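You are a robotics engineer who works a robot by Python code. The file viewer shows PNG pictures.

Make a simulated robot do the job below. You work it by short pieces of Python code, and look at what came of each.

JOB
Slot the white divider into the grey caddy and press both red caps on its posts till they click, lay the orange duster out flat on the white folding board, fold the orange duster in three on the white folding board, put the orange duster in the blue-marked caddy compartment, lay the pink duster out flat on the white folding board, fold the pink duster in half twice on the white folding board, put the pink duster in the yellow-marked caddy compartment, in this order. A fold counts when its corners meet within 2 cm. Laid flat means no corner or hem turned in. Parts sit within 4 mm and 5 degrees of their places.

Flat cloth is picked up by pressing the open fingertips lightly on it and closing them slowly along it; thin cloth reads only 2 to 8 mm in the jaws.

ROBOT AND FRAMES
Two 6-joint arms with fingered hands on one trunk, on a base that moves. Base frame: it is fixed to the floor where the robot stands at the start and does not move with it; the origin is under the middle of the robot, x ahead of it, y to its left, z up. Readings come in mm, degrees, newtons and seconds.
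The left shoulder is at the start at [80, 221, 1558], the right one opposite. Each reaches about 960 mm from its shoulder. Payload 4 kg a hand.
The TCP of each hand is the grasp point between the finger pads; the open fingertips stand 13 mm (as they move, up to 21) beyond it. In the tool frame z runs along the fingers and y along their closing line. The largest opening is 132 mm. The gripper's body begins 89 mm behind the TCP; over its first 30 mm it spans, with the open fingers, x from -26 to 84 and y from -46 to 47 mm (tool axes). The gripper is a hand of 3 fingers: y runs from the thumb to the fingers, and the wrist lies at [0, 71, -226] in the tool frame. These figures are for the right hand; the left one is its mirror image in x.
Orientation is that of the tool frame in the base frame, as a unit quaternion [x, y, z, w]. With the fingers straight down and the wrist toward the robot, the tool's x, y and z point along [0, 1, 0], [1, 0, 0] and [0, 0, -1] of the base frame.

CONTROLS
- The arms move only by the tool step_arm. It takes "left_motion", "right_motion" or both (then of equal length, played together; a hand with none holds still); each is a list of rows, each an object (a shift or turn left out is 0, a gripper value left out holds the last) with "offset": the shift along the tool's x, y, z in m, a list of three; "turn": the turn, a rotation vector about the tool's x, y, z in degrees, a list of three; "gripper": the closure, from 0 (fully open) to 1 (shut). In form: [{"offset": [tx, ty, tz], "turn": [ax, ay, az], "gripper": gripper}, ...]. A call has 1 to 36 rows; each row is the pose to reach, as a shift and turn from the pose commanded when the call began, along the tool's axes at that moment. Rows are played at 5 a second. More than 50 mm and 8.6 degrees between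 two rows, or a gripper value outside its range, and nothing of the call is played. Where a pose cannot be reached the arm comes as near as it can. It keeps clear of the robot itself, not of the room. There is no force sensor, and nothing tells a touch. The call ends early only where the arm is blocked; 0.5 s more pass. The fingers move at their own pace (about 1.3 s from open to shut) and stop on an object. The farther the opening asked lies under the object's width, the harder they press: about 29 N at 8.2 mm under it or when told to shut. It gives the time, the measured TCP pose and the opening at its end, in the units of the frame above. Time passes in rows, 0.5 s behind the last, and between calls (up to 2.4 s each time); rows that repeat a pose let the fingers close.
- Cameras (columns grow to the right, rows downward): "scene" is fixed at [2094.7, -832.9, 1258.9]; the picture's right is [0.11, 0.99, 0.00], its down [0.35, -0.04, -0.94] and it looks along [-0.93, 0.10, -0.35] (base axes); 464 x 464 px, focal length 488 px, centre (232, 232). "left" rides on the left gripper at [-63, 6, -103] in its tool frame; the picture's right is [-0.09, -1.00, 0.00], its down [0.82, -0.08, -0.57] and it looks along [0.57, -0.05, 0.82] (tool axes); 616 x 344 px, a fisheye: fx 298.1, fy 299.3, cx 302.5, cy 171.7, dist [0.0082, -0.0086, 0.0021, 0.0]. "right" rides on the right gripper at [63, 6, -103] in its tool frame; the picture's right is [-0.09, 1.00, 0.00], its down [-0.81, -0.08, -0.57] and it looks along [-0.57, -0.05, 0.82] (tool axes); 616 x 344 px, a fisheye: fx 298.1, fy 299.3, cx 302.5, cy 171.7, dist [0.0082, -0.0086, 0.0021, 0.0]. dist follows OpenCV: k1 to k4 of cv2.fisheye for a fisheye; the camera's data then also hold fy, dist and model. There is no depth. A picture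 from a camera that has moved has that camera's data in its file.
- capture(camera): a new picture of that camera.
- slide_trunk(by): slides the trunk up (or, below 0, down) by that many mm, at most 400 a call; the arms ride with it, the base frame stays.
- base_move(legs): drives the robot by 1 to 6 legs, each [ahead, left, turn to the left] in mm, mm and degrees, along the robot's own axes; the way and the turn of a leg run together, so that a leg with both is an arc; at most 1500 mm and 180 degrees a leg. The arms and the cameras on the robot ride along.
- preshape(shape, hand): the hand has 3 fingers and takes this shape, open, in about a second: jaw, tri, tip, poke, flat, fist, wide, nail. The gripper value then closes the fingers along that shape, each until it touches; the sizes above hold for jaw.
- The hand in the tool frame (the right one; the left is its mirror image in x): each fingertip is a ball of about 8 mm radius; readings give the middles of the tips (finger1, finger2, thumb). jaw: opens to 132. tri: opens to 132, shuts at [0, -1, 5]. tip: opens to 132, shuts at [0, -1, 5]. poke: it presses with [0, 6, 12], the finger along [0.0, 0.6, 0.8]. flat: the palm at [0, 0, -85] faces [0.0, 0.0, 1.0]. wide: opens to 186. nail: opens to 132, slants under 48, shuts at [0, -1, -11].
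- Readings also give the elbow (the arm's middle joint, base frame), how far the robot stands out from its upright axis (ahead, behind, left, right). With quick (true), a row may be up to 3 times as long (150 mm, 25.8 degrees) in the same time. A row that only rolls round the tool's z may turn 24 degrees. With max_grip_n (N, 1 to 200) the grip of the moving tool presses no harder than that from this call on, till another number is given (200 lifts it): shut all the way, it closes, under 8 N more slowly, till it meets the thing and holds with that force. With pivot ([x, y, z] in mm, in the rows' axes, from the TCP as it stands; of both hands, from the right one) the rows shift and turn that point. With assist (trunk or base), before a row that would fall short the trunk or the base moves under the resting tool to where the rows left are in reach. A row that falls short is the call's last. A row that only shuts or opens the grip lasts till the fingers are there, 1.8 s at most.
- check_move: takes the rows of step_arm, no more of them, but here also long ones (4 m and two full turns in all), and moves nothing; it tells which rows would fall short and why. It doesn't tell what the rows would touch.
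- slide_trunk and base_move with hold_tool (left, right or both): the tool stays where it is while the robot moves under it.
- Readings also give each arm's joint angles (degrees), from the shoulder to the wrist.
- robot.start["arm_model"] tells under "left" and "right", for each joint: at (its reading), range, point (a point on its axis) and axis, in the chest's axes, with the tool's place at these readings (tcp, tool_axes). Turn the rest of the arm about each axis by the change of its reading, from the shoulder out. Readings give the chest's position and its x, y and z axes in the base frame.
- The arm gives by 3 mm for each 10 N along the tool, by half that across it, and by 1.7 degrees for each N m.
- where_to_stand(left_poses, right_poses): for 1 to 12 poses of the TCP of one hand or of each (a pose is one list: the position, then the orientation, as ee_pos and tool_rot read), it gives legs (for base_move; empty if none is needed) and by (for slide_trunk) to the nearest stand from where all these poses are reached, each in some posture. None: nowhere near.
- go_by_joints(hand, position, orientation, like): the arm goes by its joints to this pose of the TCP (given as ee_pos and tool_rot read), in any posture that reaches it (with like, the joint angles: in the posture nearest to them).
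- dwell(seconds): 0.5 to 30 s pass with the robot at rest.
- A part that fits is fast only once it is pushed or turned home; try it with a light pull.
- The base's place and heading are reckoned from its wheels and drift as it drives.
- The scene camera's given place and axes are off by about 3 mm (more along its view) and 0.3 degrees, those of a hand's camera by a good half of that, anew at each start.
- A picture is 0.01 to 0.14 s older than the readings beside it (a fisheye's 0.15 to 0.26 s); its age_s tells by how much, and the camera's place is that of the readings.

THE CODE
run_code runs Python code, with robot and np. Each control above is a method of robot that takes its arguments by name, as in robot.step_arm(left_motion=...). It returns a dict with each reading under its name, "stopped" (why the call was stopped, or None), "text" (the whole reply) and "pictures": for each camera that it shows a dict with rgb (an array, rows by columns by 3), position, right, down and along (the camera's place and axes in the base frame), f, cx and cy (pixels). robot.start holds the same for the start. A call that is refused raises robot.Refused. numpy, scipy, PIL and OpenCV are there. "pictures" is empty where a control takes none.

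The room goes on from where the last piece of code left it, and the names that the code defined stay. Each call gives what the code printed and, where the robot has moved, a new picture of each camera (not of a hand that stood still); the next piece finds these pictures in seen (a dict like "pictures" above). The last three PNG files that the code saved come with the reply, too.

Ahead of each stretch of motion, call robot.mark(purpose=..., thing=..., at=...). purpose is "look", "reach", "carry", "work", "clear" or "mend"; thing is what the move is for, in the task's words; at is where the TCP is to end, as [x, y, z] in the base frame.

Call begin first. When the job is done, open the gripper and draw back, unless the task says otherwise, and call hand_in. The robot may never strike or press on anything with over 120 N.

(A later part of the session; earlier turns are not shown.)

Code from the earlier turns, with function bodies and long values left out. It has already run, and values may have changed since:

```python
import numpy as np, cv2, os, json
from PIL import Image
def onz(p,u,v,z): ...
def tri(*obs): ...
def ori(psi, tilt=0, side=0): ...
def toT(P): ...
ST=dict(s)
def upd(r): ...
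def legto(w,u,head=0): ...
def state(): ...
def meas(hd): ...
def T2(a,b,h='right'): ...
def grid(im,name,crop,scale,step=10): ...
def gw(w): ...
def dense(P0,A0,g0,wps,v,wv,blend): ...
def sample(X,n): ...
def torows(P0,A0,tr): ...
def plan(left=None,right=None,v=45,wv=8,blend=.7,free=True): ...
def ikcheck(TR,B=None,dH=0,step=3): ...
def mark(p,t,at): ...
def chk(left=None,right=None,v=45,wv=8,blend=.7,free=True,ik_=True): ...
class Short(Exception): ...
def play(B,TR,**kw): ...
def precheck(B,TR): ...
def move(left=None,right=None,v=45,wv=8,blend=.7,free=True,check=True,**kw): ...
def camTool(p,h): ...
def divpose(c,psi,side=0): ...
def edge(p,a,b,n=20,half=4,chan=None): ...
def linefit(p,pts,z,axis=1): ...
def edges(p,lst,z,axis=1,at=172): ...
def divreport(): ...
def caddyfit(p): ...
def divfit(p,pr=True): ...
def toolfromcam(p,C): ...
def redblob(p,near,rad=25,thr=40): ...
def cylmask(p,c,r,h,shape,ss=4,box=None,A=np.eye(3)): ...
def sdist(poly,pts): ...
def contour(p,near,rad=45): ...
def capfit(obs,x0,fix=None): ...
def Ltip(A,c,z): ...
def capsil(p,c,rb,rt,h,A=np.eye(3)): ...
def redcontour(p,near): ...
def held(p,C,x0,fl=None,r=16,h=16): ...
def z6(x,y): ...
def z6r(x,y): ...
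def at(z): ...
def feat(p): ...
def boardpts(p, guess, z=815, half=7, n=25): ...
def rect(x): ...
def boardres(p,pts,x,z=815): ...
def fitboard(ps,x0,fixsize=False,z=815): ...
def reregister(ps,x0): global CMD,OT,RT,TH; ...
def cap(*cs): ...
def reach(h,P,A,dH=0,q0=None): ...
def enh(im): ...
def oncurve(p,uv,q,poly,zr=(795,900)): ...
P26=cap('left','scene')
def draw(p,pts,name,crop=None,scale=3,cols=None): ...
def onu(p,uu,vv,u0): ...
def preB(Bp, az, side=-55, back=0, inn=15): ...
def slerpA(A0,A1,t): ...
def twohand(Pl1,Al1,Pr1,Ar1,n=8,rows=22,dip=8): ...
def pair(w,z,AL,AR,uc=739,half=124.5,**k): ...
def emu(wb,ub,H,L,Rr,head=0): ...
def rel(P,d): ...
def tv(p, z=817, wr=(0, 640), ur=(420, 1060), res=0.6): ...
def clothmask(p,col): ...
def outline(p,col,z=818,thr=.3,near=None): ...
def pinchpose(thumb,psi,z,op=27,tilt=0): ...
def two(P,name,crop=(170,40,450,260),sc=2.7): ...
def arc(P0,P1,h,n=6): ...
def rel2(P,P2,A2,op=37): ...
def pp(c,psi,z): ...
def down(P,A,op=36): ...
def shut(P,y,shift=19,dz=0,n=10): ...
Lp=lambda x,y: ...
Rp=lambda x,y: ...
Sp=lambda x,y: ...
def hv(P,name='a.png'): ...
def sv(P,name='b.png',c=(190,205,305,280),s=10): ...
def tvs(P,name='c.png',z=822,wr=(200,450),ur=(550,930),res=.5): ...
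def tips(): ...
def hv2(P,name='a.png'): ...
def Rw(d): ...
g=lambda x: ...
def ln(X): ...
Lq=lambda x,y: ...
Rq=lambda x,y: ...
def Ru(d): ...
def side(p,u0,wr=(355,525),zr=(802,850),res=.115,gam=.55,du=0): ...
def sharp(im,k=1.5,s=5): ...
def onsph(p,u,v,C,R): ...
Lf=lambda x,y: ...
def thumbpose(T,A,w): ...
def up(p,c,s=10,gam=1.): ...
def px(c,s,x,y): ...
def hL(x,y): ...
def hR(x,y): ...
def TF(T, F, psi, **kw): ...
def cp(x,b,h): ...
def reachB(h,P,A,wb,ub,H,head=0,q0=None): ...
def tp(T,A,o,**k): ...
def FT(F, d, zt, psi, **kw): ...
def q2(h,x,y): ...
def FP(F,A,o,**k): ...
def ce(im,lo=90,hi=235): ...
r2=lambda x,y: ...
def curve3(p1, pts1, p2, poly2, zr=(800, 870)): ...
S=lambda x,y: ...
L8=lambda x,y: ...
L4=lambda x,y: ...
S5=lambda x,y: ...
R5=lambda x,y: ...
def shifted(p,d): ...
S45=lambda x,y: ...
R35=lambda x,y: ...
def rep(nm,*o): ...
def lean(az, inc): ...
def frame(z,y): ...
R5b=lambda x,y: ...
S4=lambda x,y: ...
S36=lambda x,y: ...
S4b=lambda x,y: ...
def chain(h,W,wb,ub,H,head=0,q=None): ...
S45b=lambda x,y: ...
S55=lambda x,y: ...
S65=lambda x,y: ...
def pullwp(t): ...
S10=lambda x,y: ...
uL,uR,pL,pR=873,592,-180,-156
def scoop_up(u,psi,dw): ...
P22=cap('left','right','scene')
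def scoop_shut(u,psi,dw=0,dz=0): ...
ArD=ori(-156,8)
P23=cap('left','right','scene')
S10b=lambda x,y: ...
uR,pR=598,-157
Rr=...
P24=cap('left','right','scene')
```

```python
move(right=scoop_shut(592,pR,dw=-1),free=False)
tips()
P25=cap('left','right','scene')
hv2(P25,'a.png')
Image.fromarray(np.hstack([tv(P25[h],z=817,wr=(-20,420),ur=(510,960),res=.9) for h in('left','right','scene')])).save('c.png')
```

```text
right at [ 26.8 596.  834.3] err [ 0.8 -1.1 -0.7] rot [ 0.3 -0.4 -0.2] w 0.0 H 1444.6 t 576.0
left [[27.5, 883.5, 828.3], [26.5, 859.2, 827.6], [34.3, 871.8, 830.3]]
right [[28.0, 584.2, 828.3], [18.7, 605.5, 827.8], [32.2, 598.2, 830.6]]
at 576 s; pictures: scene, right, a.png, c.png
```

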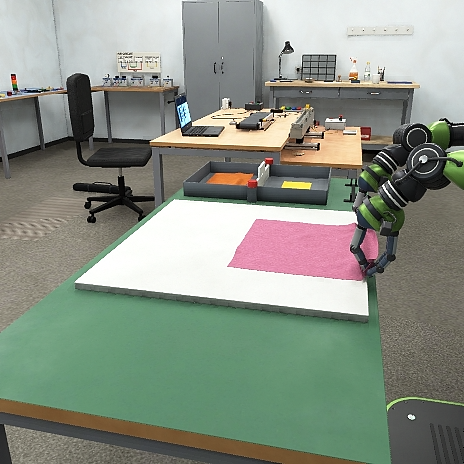

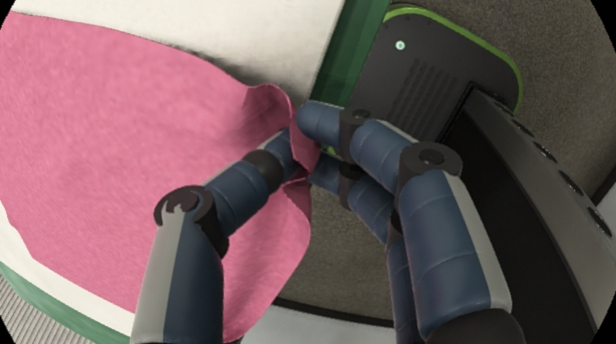

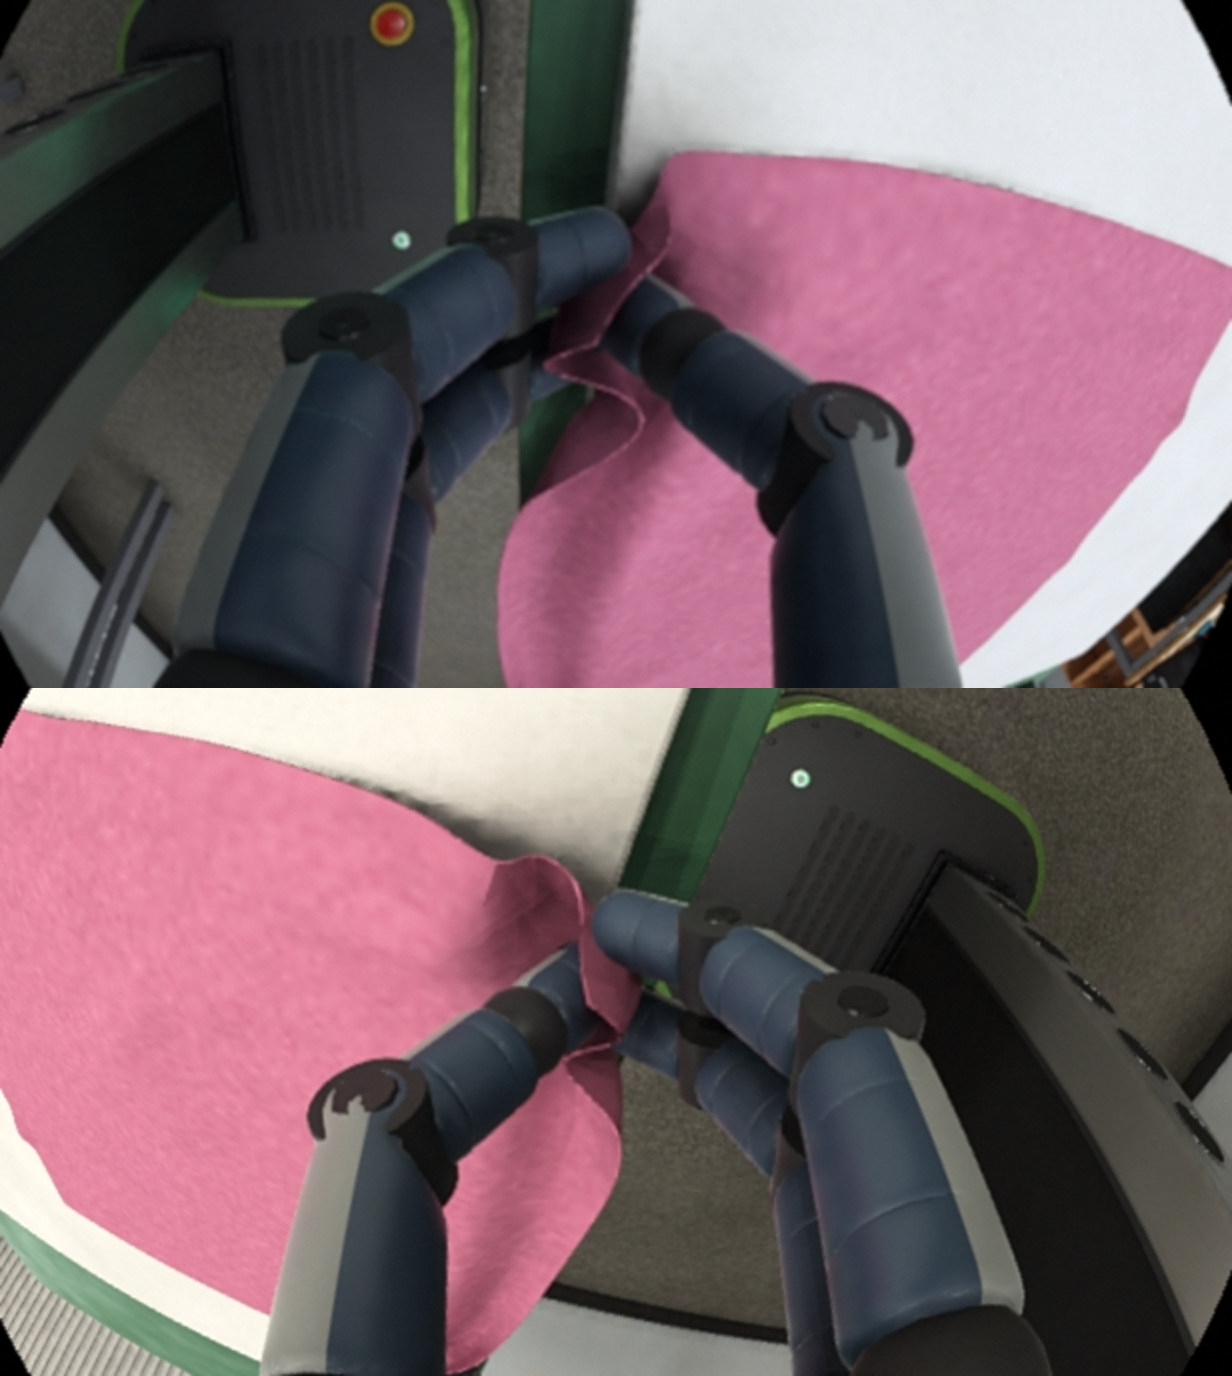

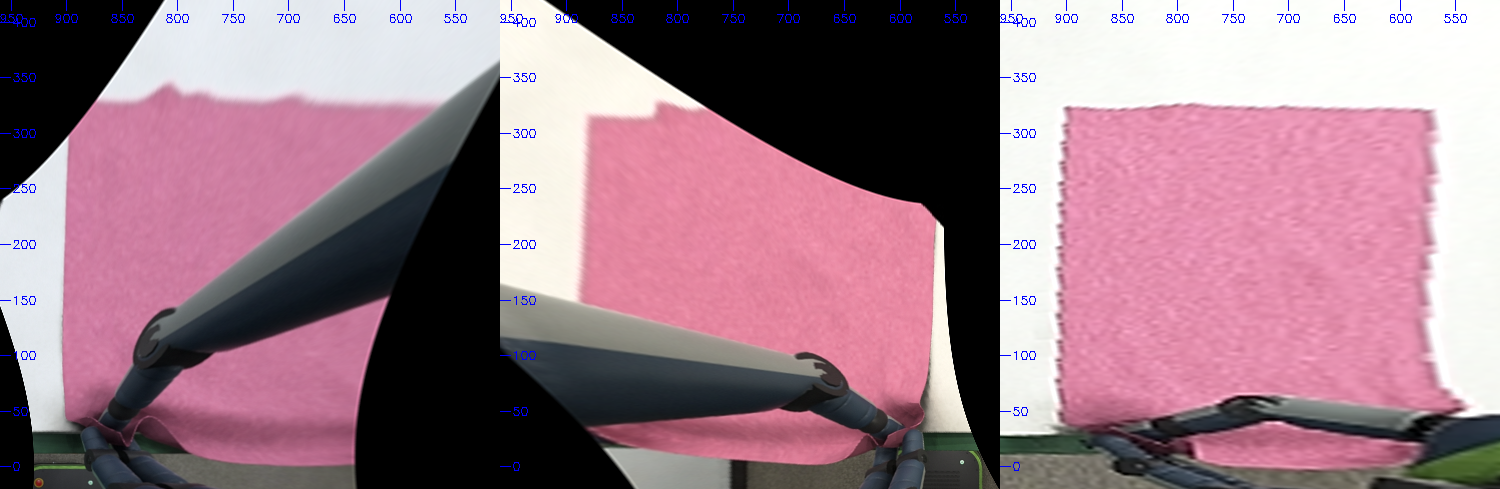

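```python
path=[(34,848,-5,0,2),(70,880,-4,.5,2.5),(115,925,-2,1,2.5),(160,960,0,1,2.5),(205,932,4,1,2.5),(250,893,9,1,2.5),(282,860,13,1,2.5)]
L=[dict(p=[w,872+4*k,z],A=ori(-180,t),n=n) for w,z,t,k,n in path]
Rr=[dict(p=[w-2,597-3*k,z],A=ori(-157-7*(w-34)/250,t),n=n) for w,z,t,k,n in path]
mark('work','fold the pink duster in half',[299,735,838])
move(left=L,right=Rr,free=False)
P26=cap('left','right','scene')
hv2(P26,'a.png'); sv(P26,'b.png',c=(200,180,340,300),s=9)
Image.fromarray(np.hstack([tv(P26[h],z=817,wr=(100,400),ur=(520,950),res=.85) for h in('left','right','scene')])).save('c.png')
```

```text
STOPPED stopped in row 9 (left hand): the arm was blocked; the commanded pose is now the measured one
  left at [ 94.  874.9 899.2] err [-188.    -1.1   39.2] rot [ -0.3 -16.2  -0.2] w 0.0 H 1444.6 t 578.1
  right at [ 89.9 592.7 901.8] err [-190.1   -1.3   41.8] rot [  4.9 -15.2   5. ] w 0.0 H 1444.6 t 578.1
Traceback (most recent call last):
  File "code279", line 5, in <module>
    move(left=L,right=Rr,free=False)
    ~~~~^^^^^^^^^^^^^^^^^^^^^^^^^^^^
  File "code16", line 32, in move
    return play(B,TR,**kw)
  File "code16", line 19, in play
    raise Short(bad)
Short: stopped in row 9 (left hand): the arm was blocked; the commanded pose is now the measured one[]
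at 578 s; pictures: scene, right, left
```

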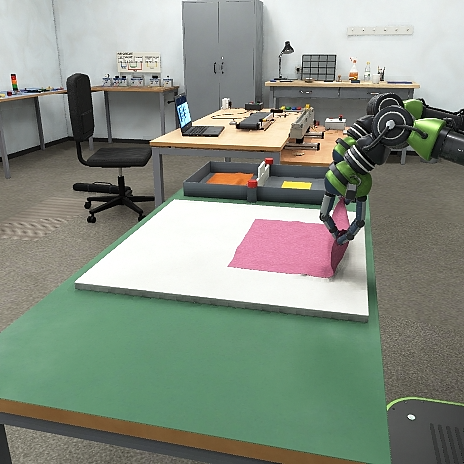

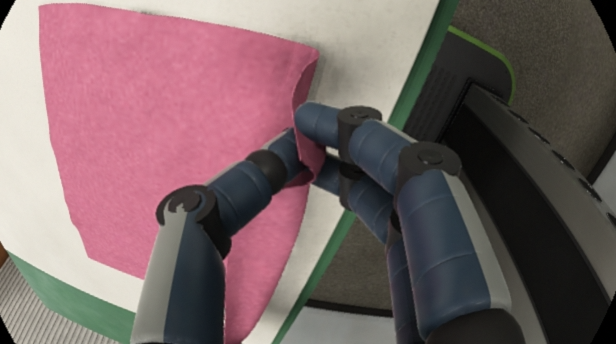

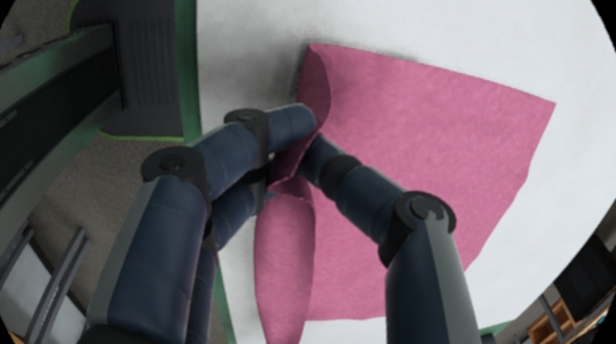

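```python
print(ST['text'][:2500])
print(toT(ST['left_elbow']),toT(ST['right_elbow']))
for (w,z,t,k,n) in path: print(w,z,reach('left',[w,872+4*k,z],ori(-180,t)),reach('right',[w-2,597-3*k,z],ori(-157-7*(w-34)/250,t)))
P26=cap('left','right','scene')
Image.fromarray(cv2.resize(P26['scene']['rgb'][40:330,230:464],None,fx=4,fy=4,interpolation=cv2.INTER_CUBIC)).save('b.png')
```

```text
clock: 578.1
left_ee_pos: [1159.2, -530.5, 899.2]
left_tool_rot: [0.2, 0.979, -0.027, -0.008]
left_width: 0.0
left_shape: jaw
left_fingertips: [[-11.2, 3.2, 5.1], [13.1, 4.2, 5.8], [0.9, -3.7, 4.5]]
left_joint angles: [-20.1, -20.6, 0.0, 123.9, -15.1, -62.7, -158.0]
left_elbow: [1425.1, -205.0, 1079.0]
right_ee_pos: [900.8, -417.0, 901.8]
right_tool_rot: [0.016, 1.0, -0.026, -0.002]
right_width: 0.0
right_shape: jaw
right_fingertips: [[11.5, 3.8, 4.5], [-11.9, 4.4, 6.1], [-0.3, -4.0, 5.1]]
right_joint angles: [-11.0, -21.8, 0.0, 124.9, 7.7, -60.7, 168.7]
right_elbow: [976.4, -0.4, 1080.7]
left joints allow a turn about the tool's z of: [10.0, -80.0]
right joints allow a turn about the tool's z of: [0.0, -90.0]
trunk travel left (down, up): [-697.0, 143.0]
robot x, y, heading: [1193.8, -114.1, -113.0]
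stands out: [443.0, 290.0, 319.0, 305.0]
chest position: [1189.2, -115.9, 1444.6]
chest axes: [[-0.3899, -0.9209, -0.0003], [0.9209, -0.3899, 0.0], [-0.0001, -0.0002, 1.0]]
stopped in row 9 (left hand): the arm was blocked; the commanded pose is now the measured one
[-309.3  993.2 1079. ] [-323.3  500.3 1080.7]
34 848 ([-28.0, -30.0, 0.0, 120.0, -25.0, -52.0, -143.0], 0.0) ([-13.0, -32.0, 0.0, 121.0, 10.0, -46.0, 166.0], 0.0)
70 880 ([-23.0, -24.0, 0.0, 122.0, -19.0, -58.0, -153.0], 0.0) ([-11.0, -26.0, 0.0, 123.0, 9.0, -55.0, 167.0], 0.0)
115 925 ([-18.0, -15.0, 0.0, 124.0, -13.0, -69.0, -161.0], 0.0) ([-10.0, -16.0, 0.0, 125.0, 8.0, -67.0, 169.0], 0.0)
160 960 ([-15.0, -6.0, 0.0, 122.0, -10.0, -78.0, -166.0], 0.0) ([-9.0, -6.0, 0.0, 122.0, 7.0, -77.0, 170.0], 0.0)
205 932 ([-13.0, 2.0, 0.0, 109.0, -8.0, -76.0, -167.0], 0.0) ([-8.0, 1.0, 0.0, 110.0, 6.0, -76.0, 171.0], 0.0)
250 893 ([-11.0, 11.0, 0.0, 93.0, -6.0, -73.0, -169.0], 0.0) ([-8.0, 10.0, 0.0, 94.0, 5.0, -73.0, 171.0], 0.0)
282 860 ([-10.0, 18.0, 0.0, 78.0, -5.0, -69.0, -169.0], 0.0) ([-8.0, 17.0, 0.0, 78.0, 4.0, -69.0, 171.0], 0.0)
at 579 s; pictures: b.png
```

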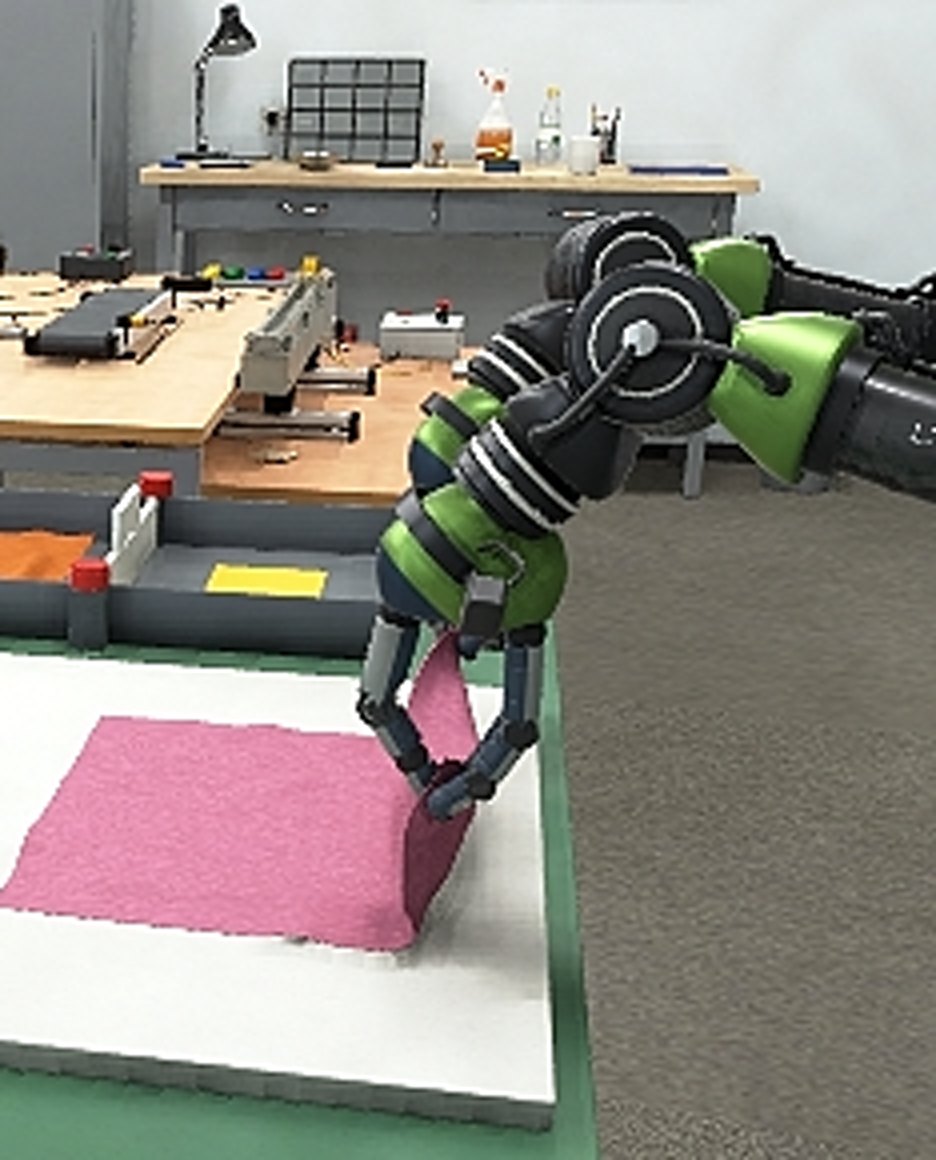

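```python
path=[(125,932,-1,1,3),(160,958,1,1,3),(205,932,5,1,3.3),(250,893,10,1,3.5),(282,860,15,1,3.2)]
L=[dict(p=[w,877,z],A=ori(-178,t),n=n) for w,z,t,k,n in path]
Rr=[dict(p=[w-2,593,z],A=ori(-158-3*(w-94)/190,t),n=n) for w,z,t,k,n in path]
mark('work','fold the pink duster in half',[299,735,838])
move(left=L,right=Rr)
P26=cap('left','right','scene')
hv2(P26,'a.png'); sv(P26,'b.png',c=(200,180,340,300),s=9)
Image.fromarray(np.hstack([tv(P26[h],z=817,wr=(100,400),ur=(520,950),res=.85) for h in('left','right','scene')])).save('c.png')
```

```text
left at [281.1 877.2 861.9] err [-0.9  0.2  1.9] rot [ 0.1 -0.1  0.1] w 0.0 H 1444.6 t 583.4
  right at [279.4 595.  860.5] err [-0.6  2.   0.5] rot [ 0.3 -0.3  0.1] w 0.0 H 1444.6 t 583.4
at 583 s; pictures: scene, right, left, a.png, b.png, c.png
```

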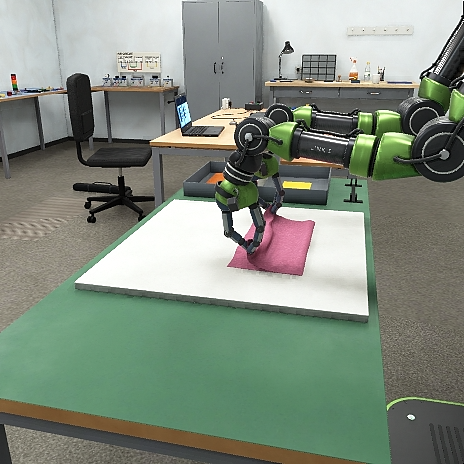

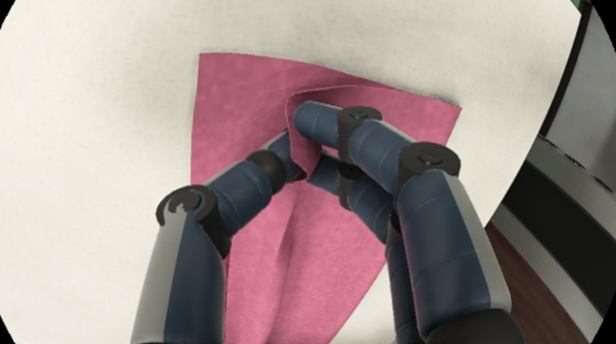

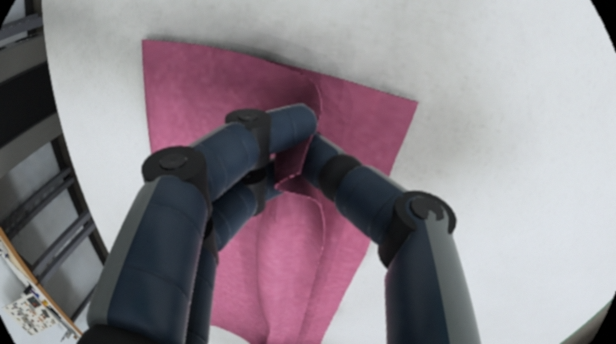

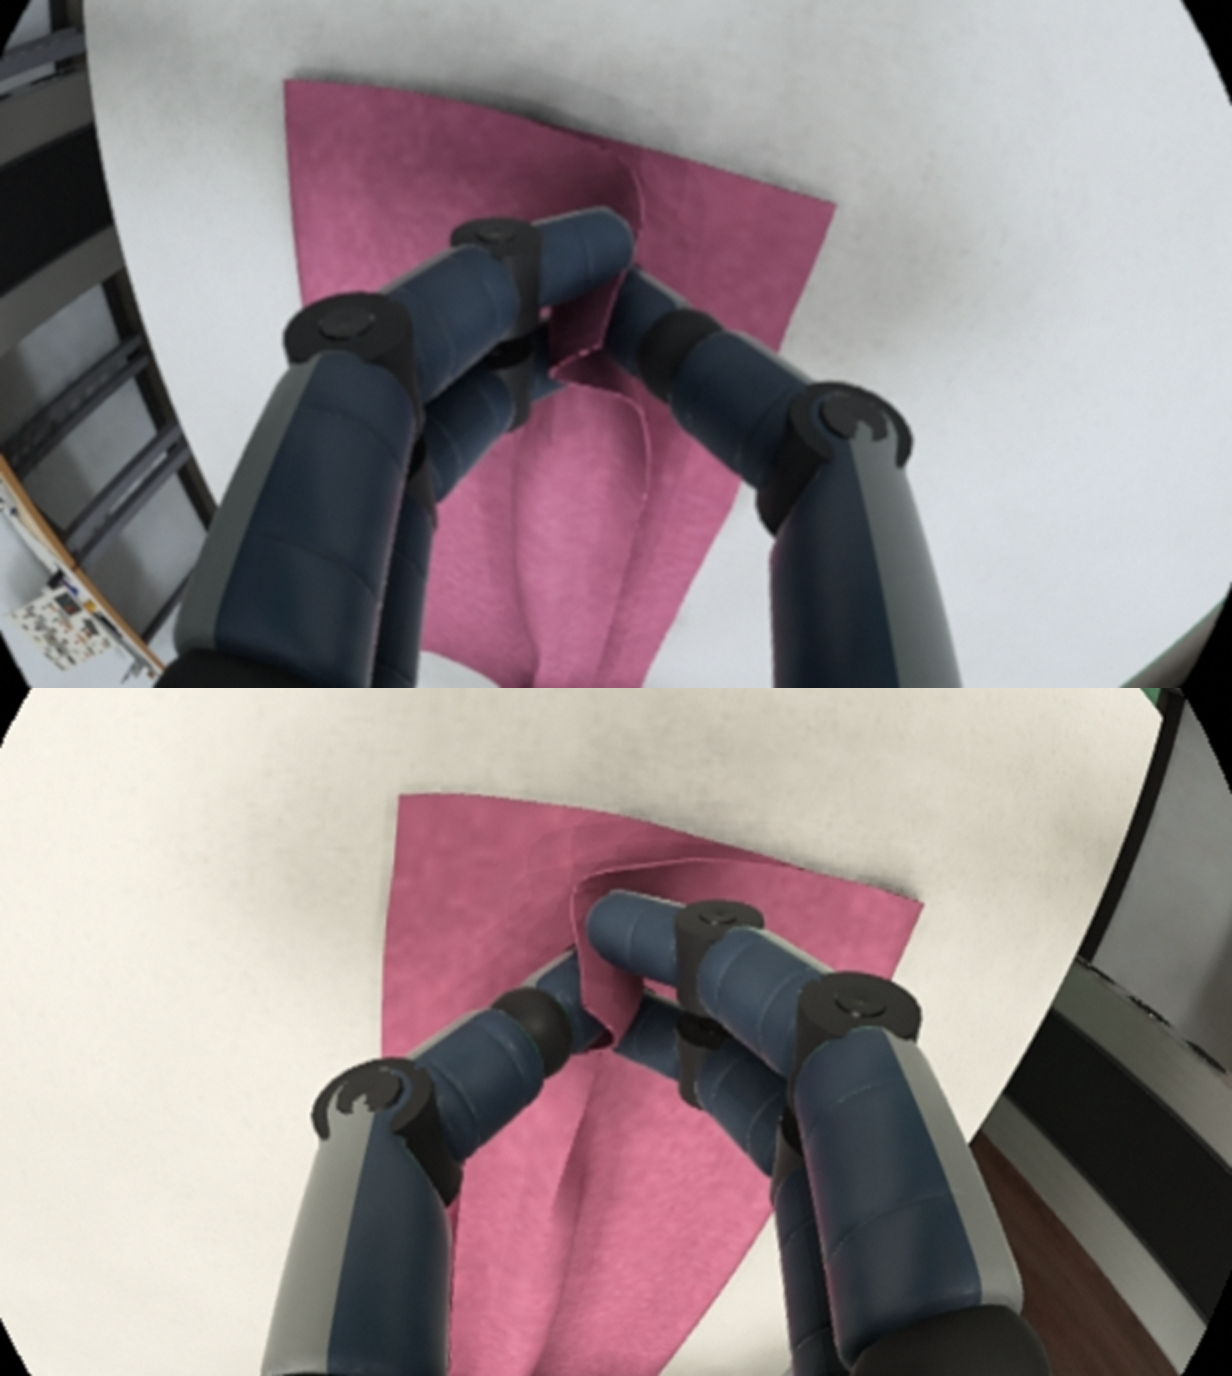

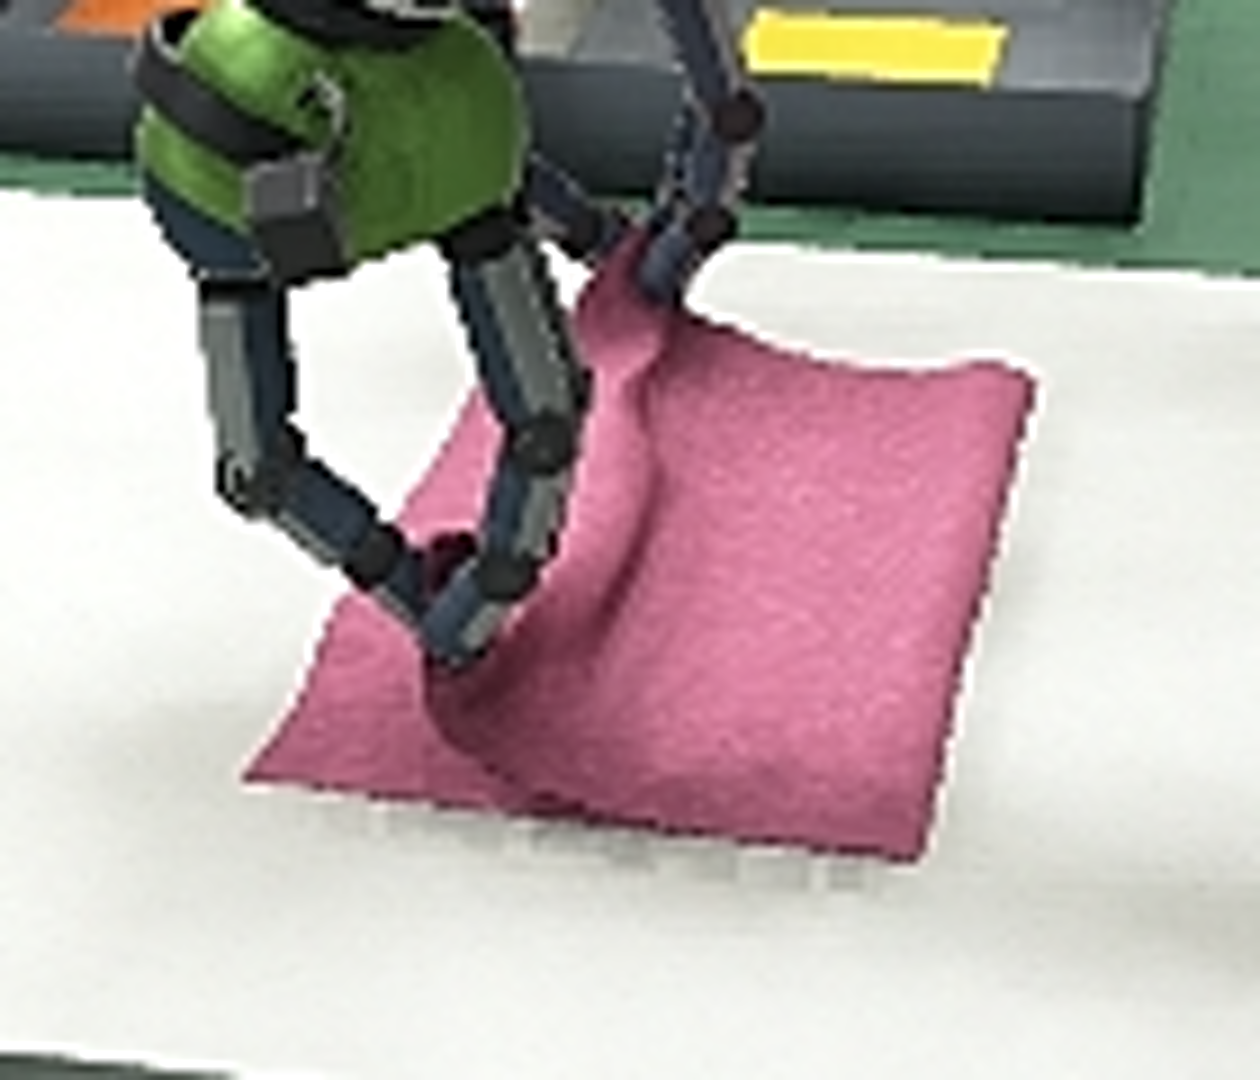

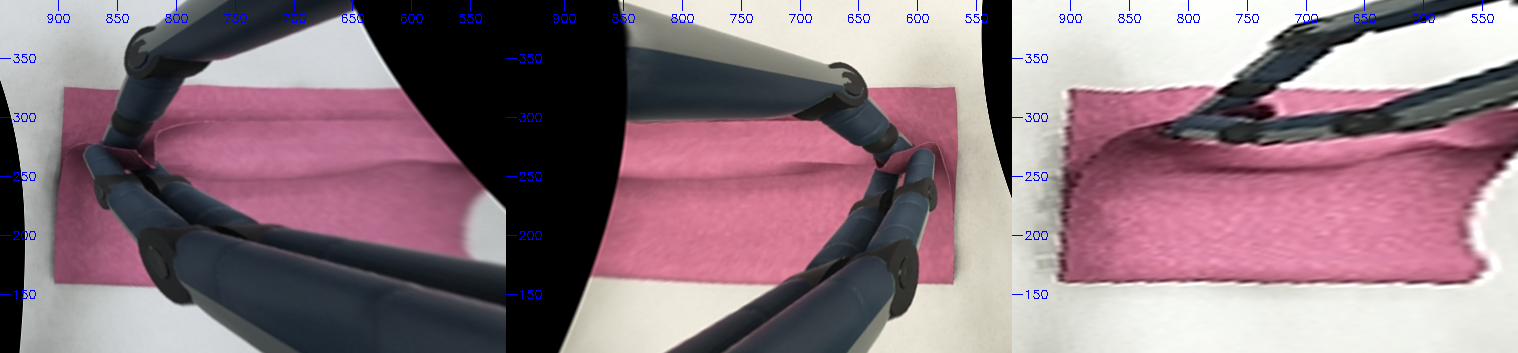

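```python
L=[dict(p=[295,878,848],A=ori(-178,20),n=2.5),dict(p=[303,878,837],A=ori(-178,23),n=2.5)]
Rr=[dict(p=[293,592,848],A=ori(-162,20),n=2.5),dict(p=[302,591,837],A=ori(-162,23),n=2.5)]
move(left=L,right=Rr)
tips()
P27=cap('left','right','scene')
hv2(P27,'a.png'); sv(P27,'b.png',c=(200,180,340,300),s=9)
Image.fromarray(np.hstack([tv(P27[h],z=819,wr=(100,400),ur=(520,950),res=.85) for h in('left','right','scene')])).save('c.png')
```

```text
left at [302.2 878.9 836. ] err [-0.8  0.9 -1. ] rot [-0.   0.1  0.1] w 0.0 H 1444.2 t 585.2
  right at [302.1 590.3 836.3] err [ 0.1 -0.7 -0.7] rot [ 0.1  0.1 -0.1] w 0.0 H 1444.2 t 585.2
left [[297.3, 891.0, 831.7], [296.6, 865.6, 832.3], [303.9, 878.1, 830.4]]
right [[300.6, 577.8, 833.6], [293.3, 600.1, 832.1], [303.6, 591.2, 830.0]]
at 585 s; pictures: scene, right, left, a.png, b.png, c.png
```

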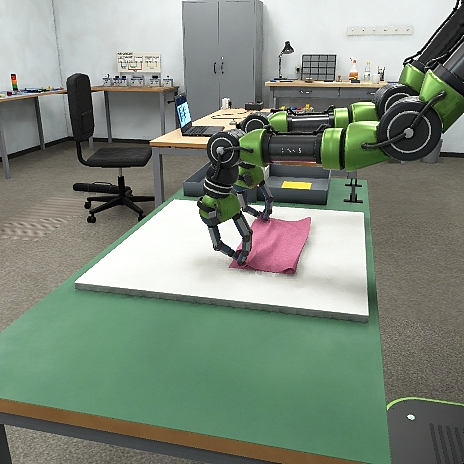

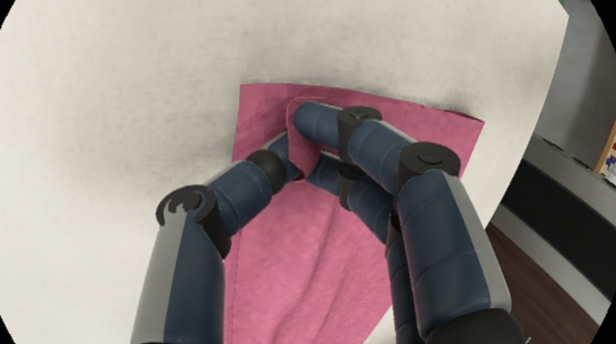

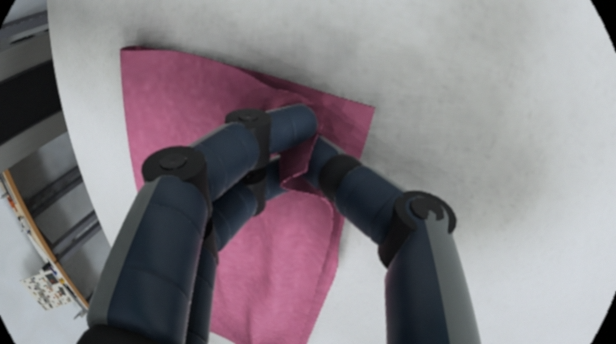

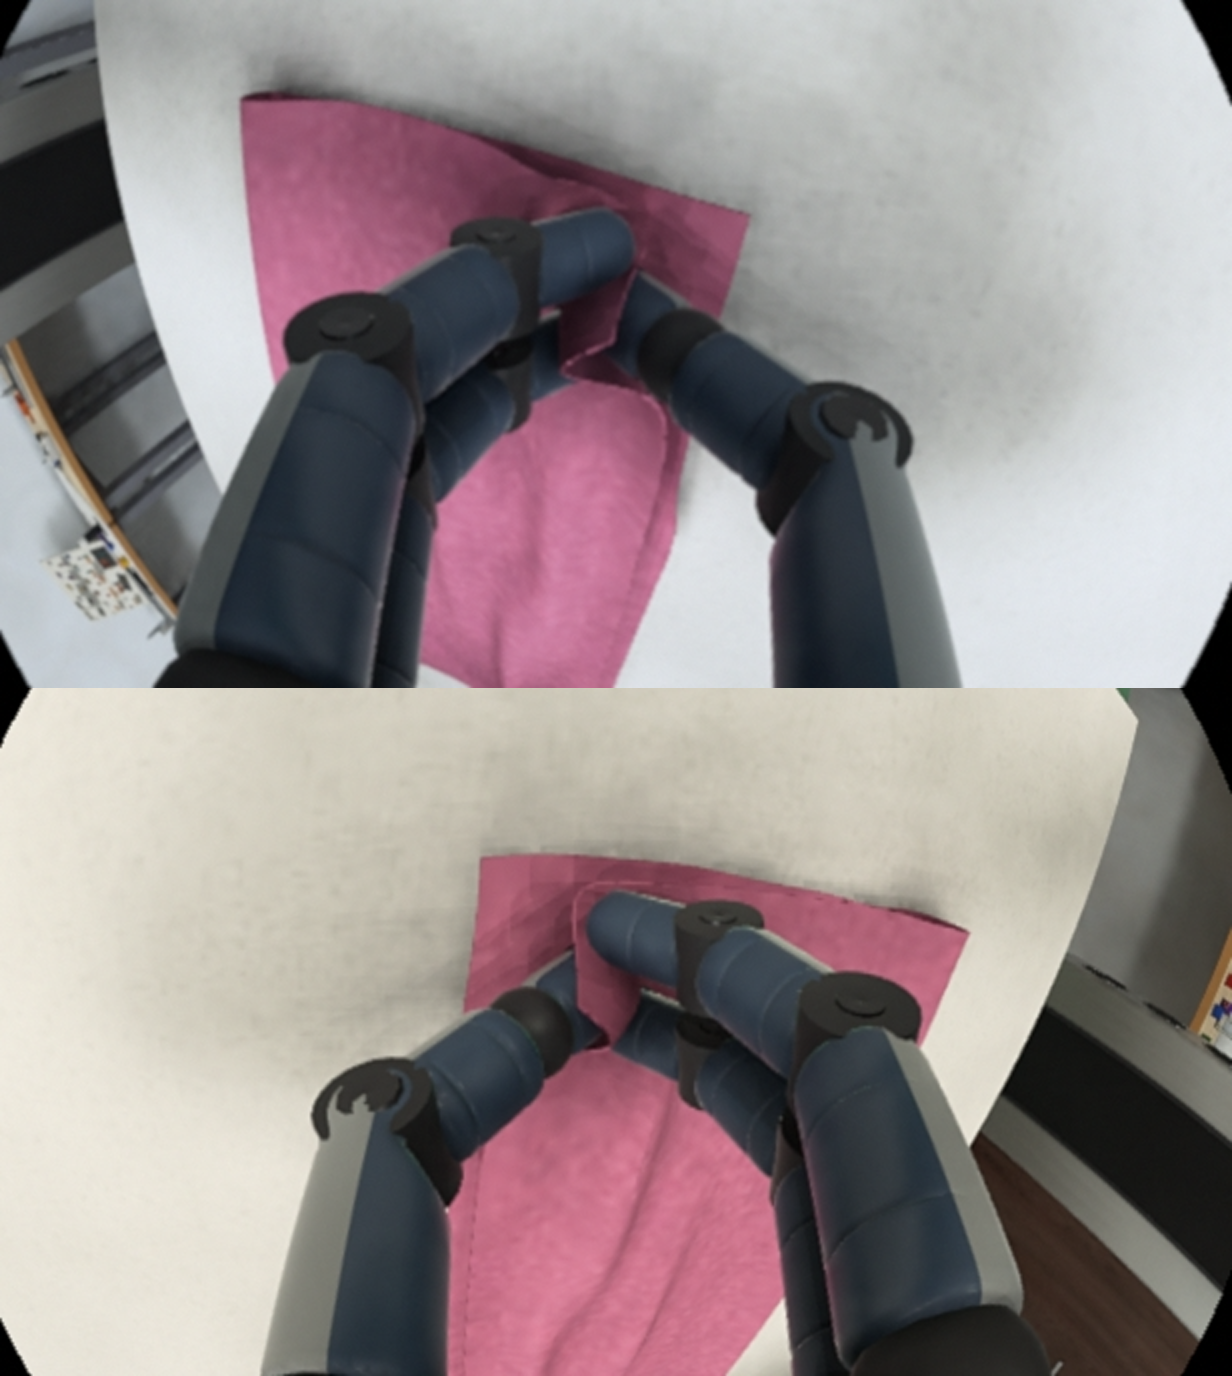

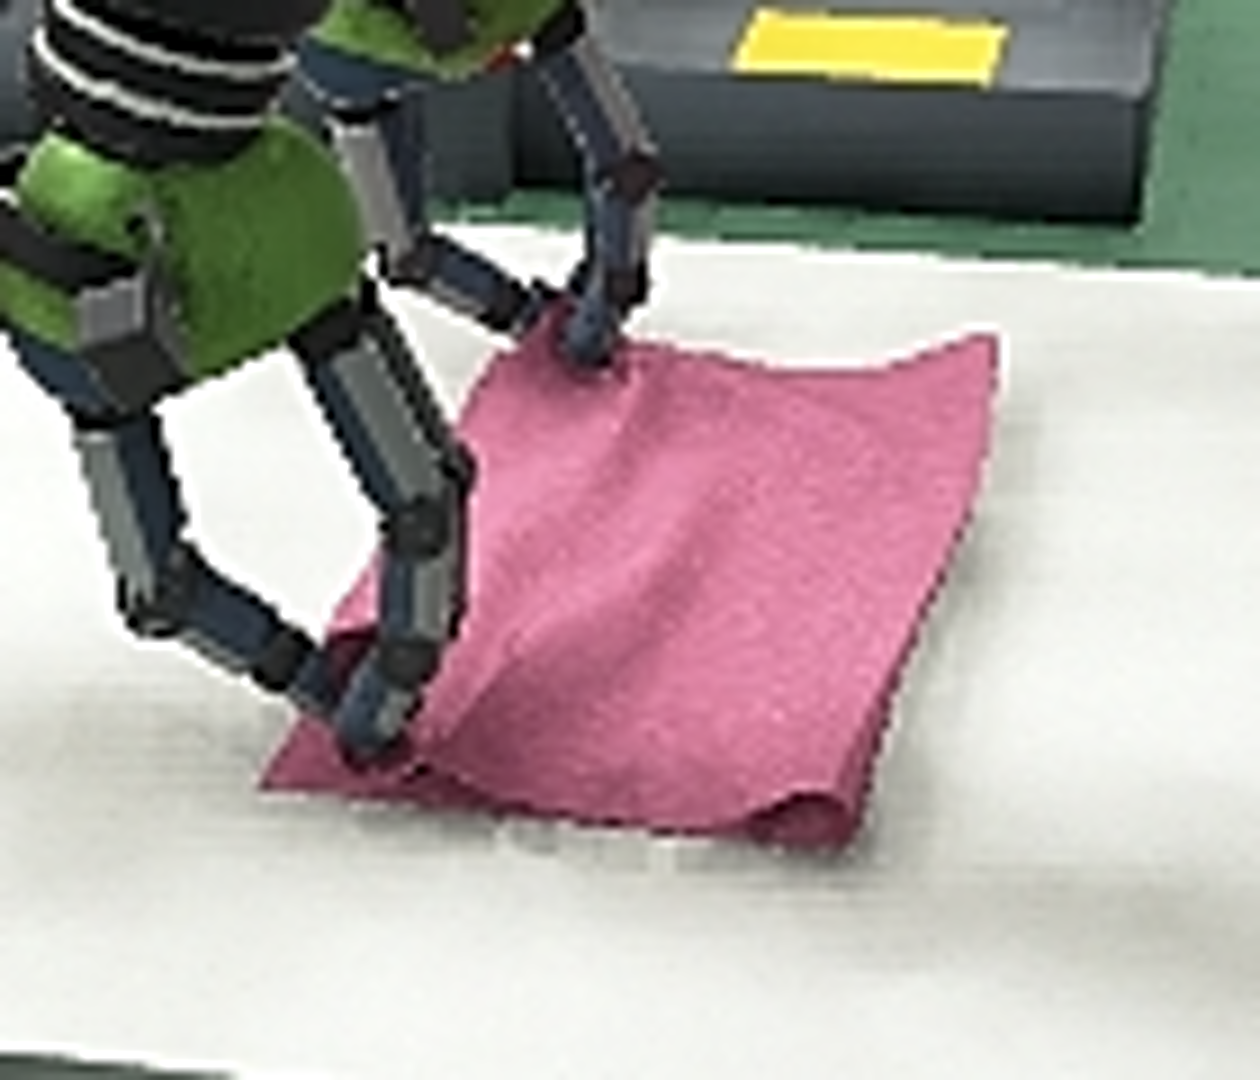

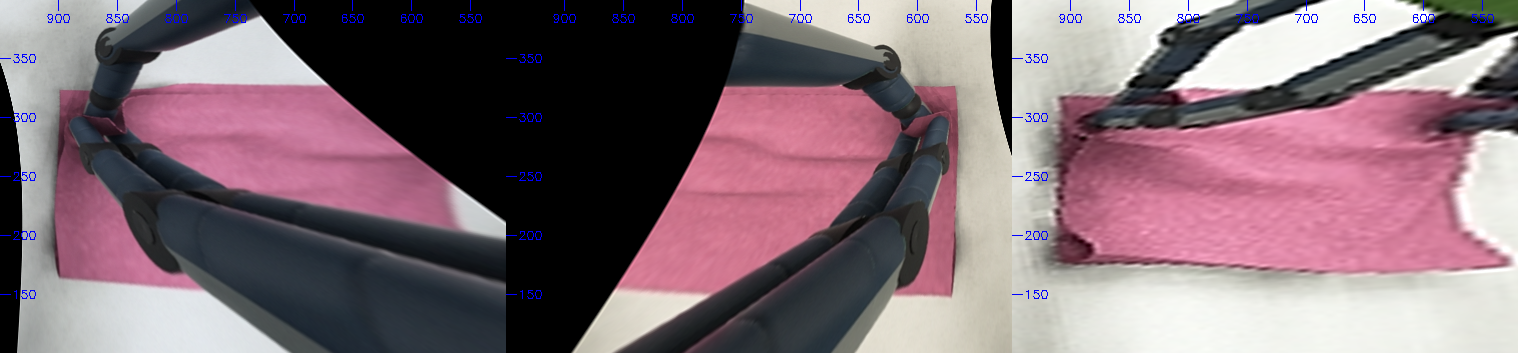

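```python
def rel(u,psi,w):
    y=np.array([np.cos(np.radians(psi)),np.sin(np.radians(psi))]); F=np.array([w,u])+y*6
    return [dict(p=[w,u,837],A=ori(psi,23),n=2),FT([*F,834],28,831,psi,n=2),FT([*(F+y*2),836],54,834,psi,n=3),dict(n=1),FT([*(F+y*4),880],66,880,psi,n=3)]
mark('clear','pink duster folded once',[320,735,885])
move(left=rel(878,-178,296),right=rel(591,-162,295),free=False)
P28=cap('left','right','scene')
hv2(P28,'a.png'); sv(P28,'b.png',c=(200,180,340,300),s=9)
Image.fromarray(np.hstack([tv(P28[h],z=819,wr=(100,400),ur=(520,950),res=.85) for h in('left','right','scene')])).save('c.png')
```

```text
left at [320.1 879.1 882.6] err [ 1.4  0.3 -2.1] rot [0.1 0.2 0. ] w 47.5 H 1444.2 t 588.3
  right at [316.8 596.3 883.2] err [ 0.2 -1.7 -1.5] rot [-0.3  0.1  0.1] w 47.2 H 1444.2 t 588.3
at 588 s; pictures: scene, right, left, a.png, b.png, c.png
```

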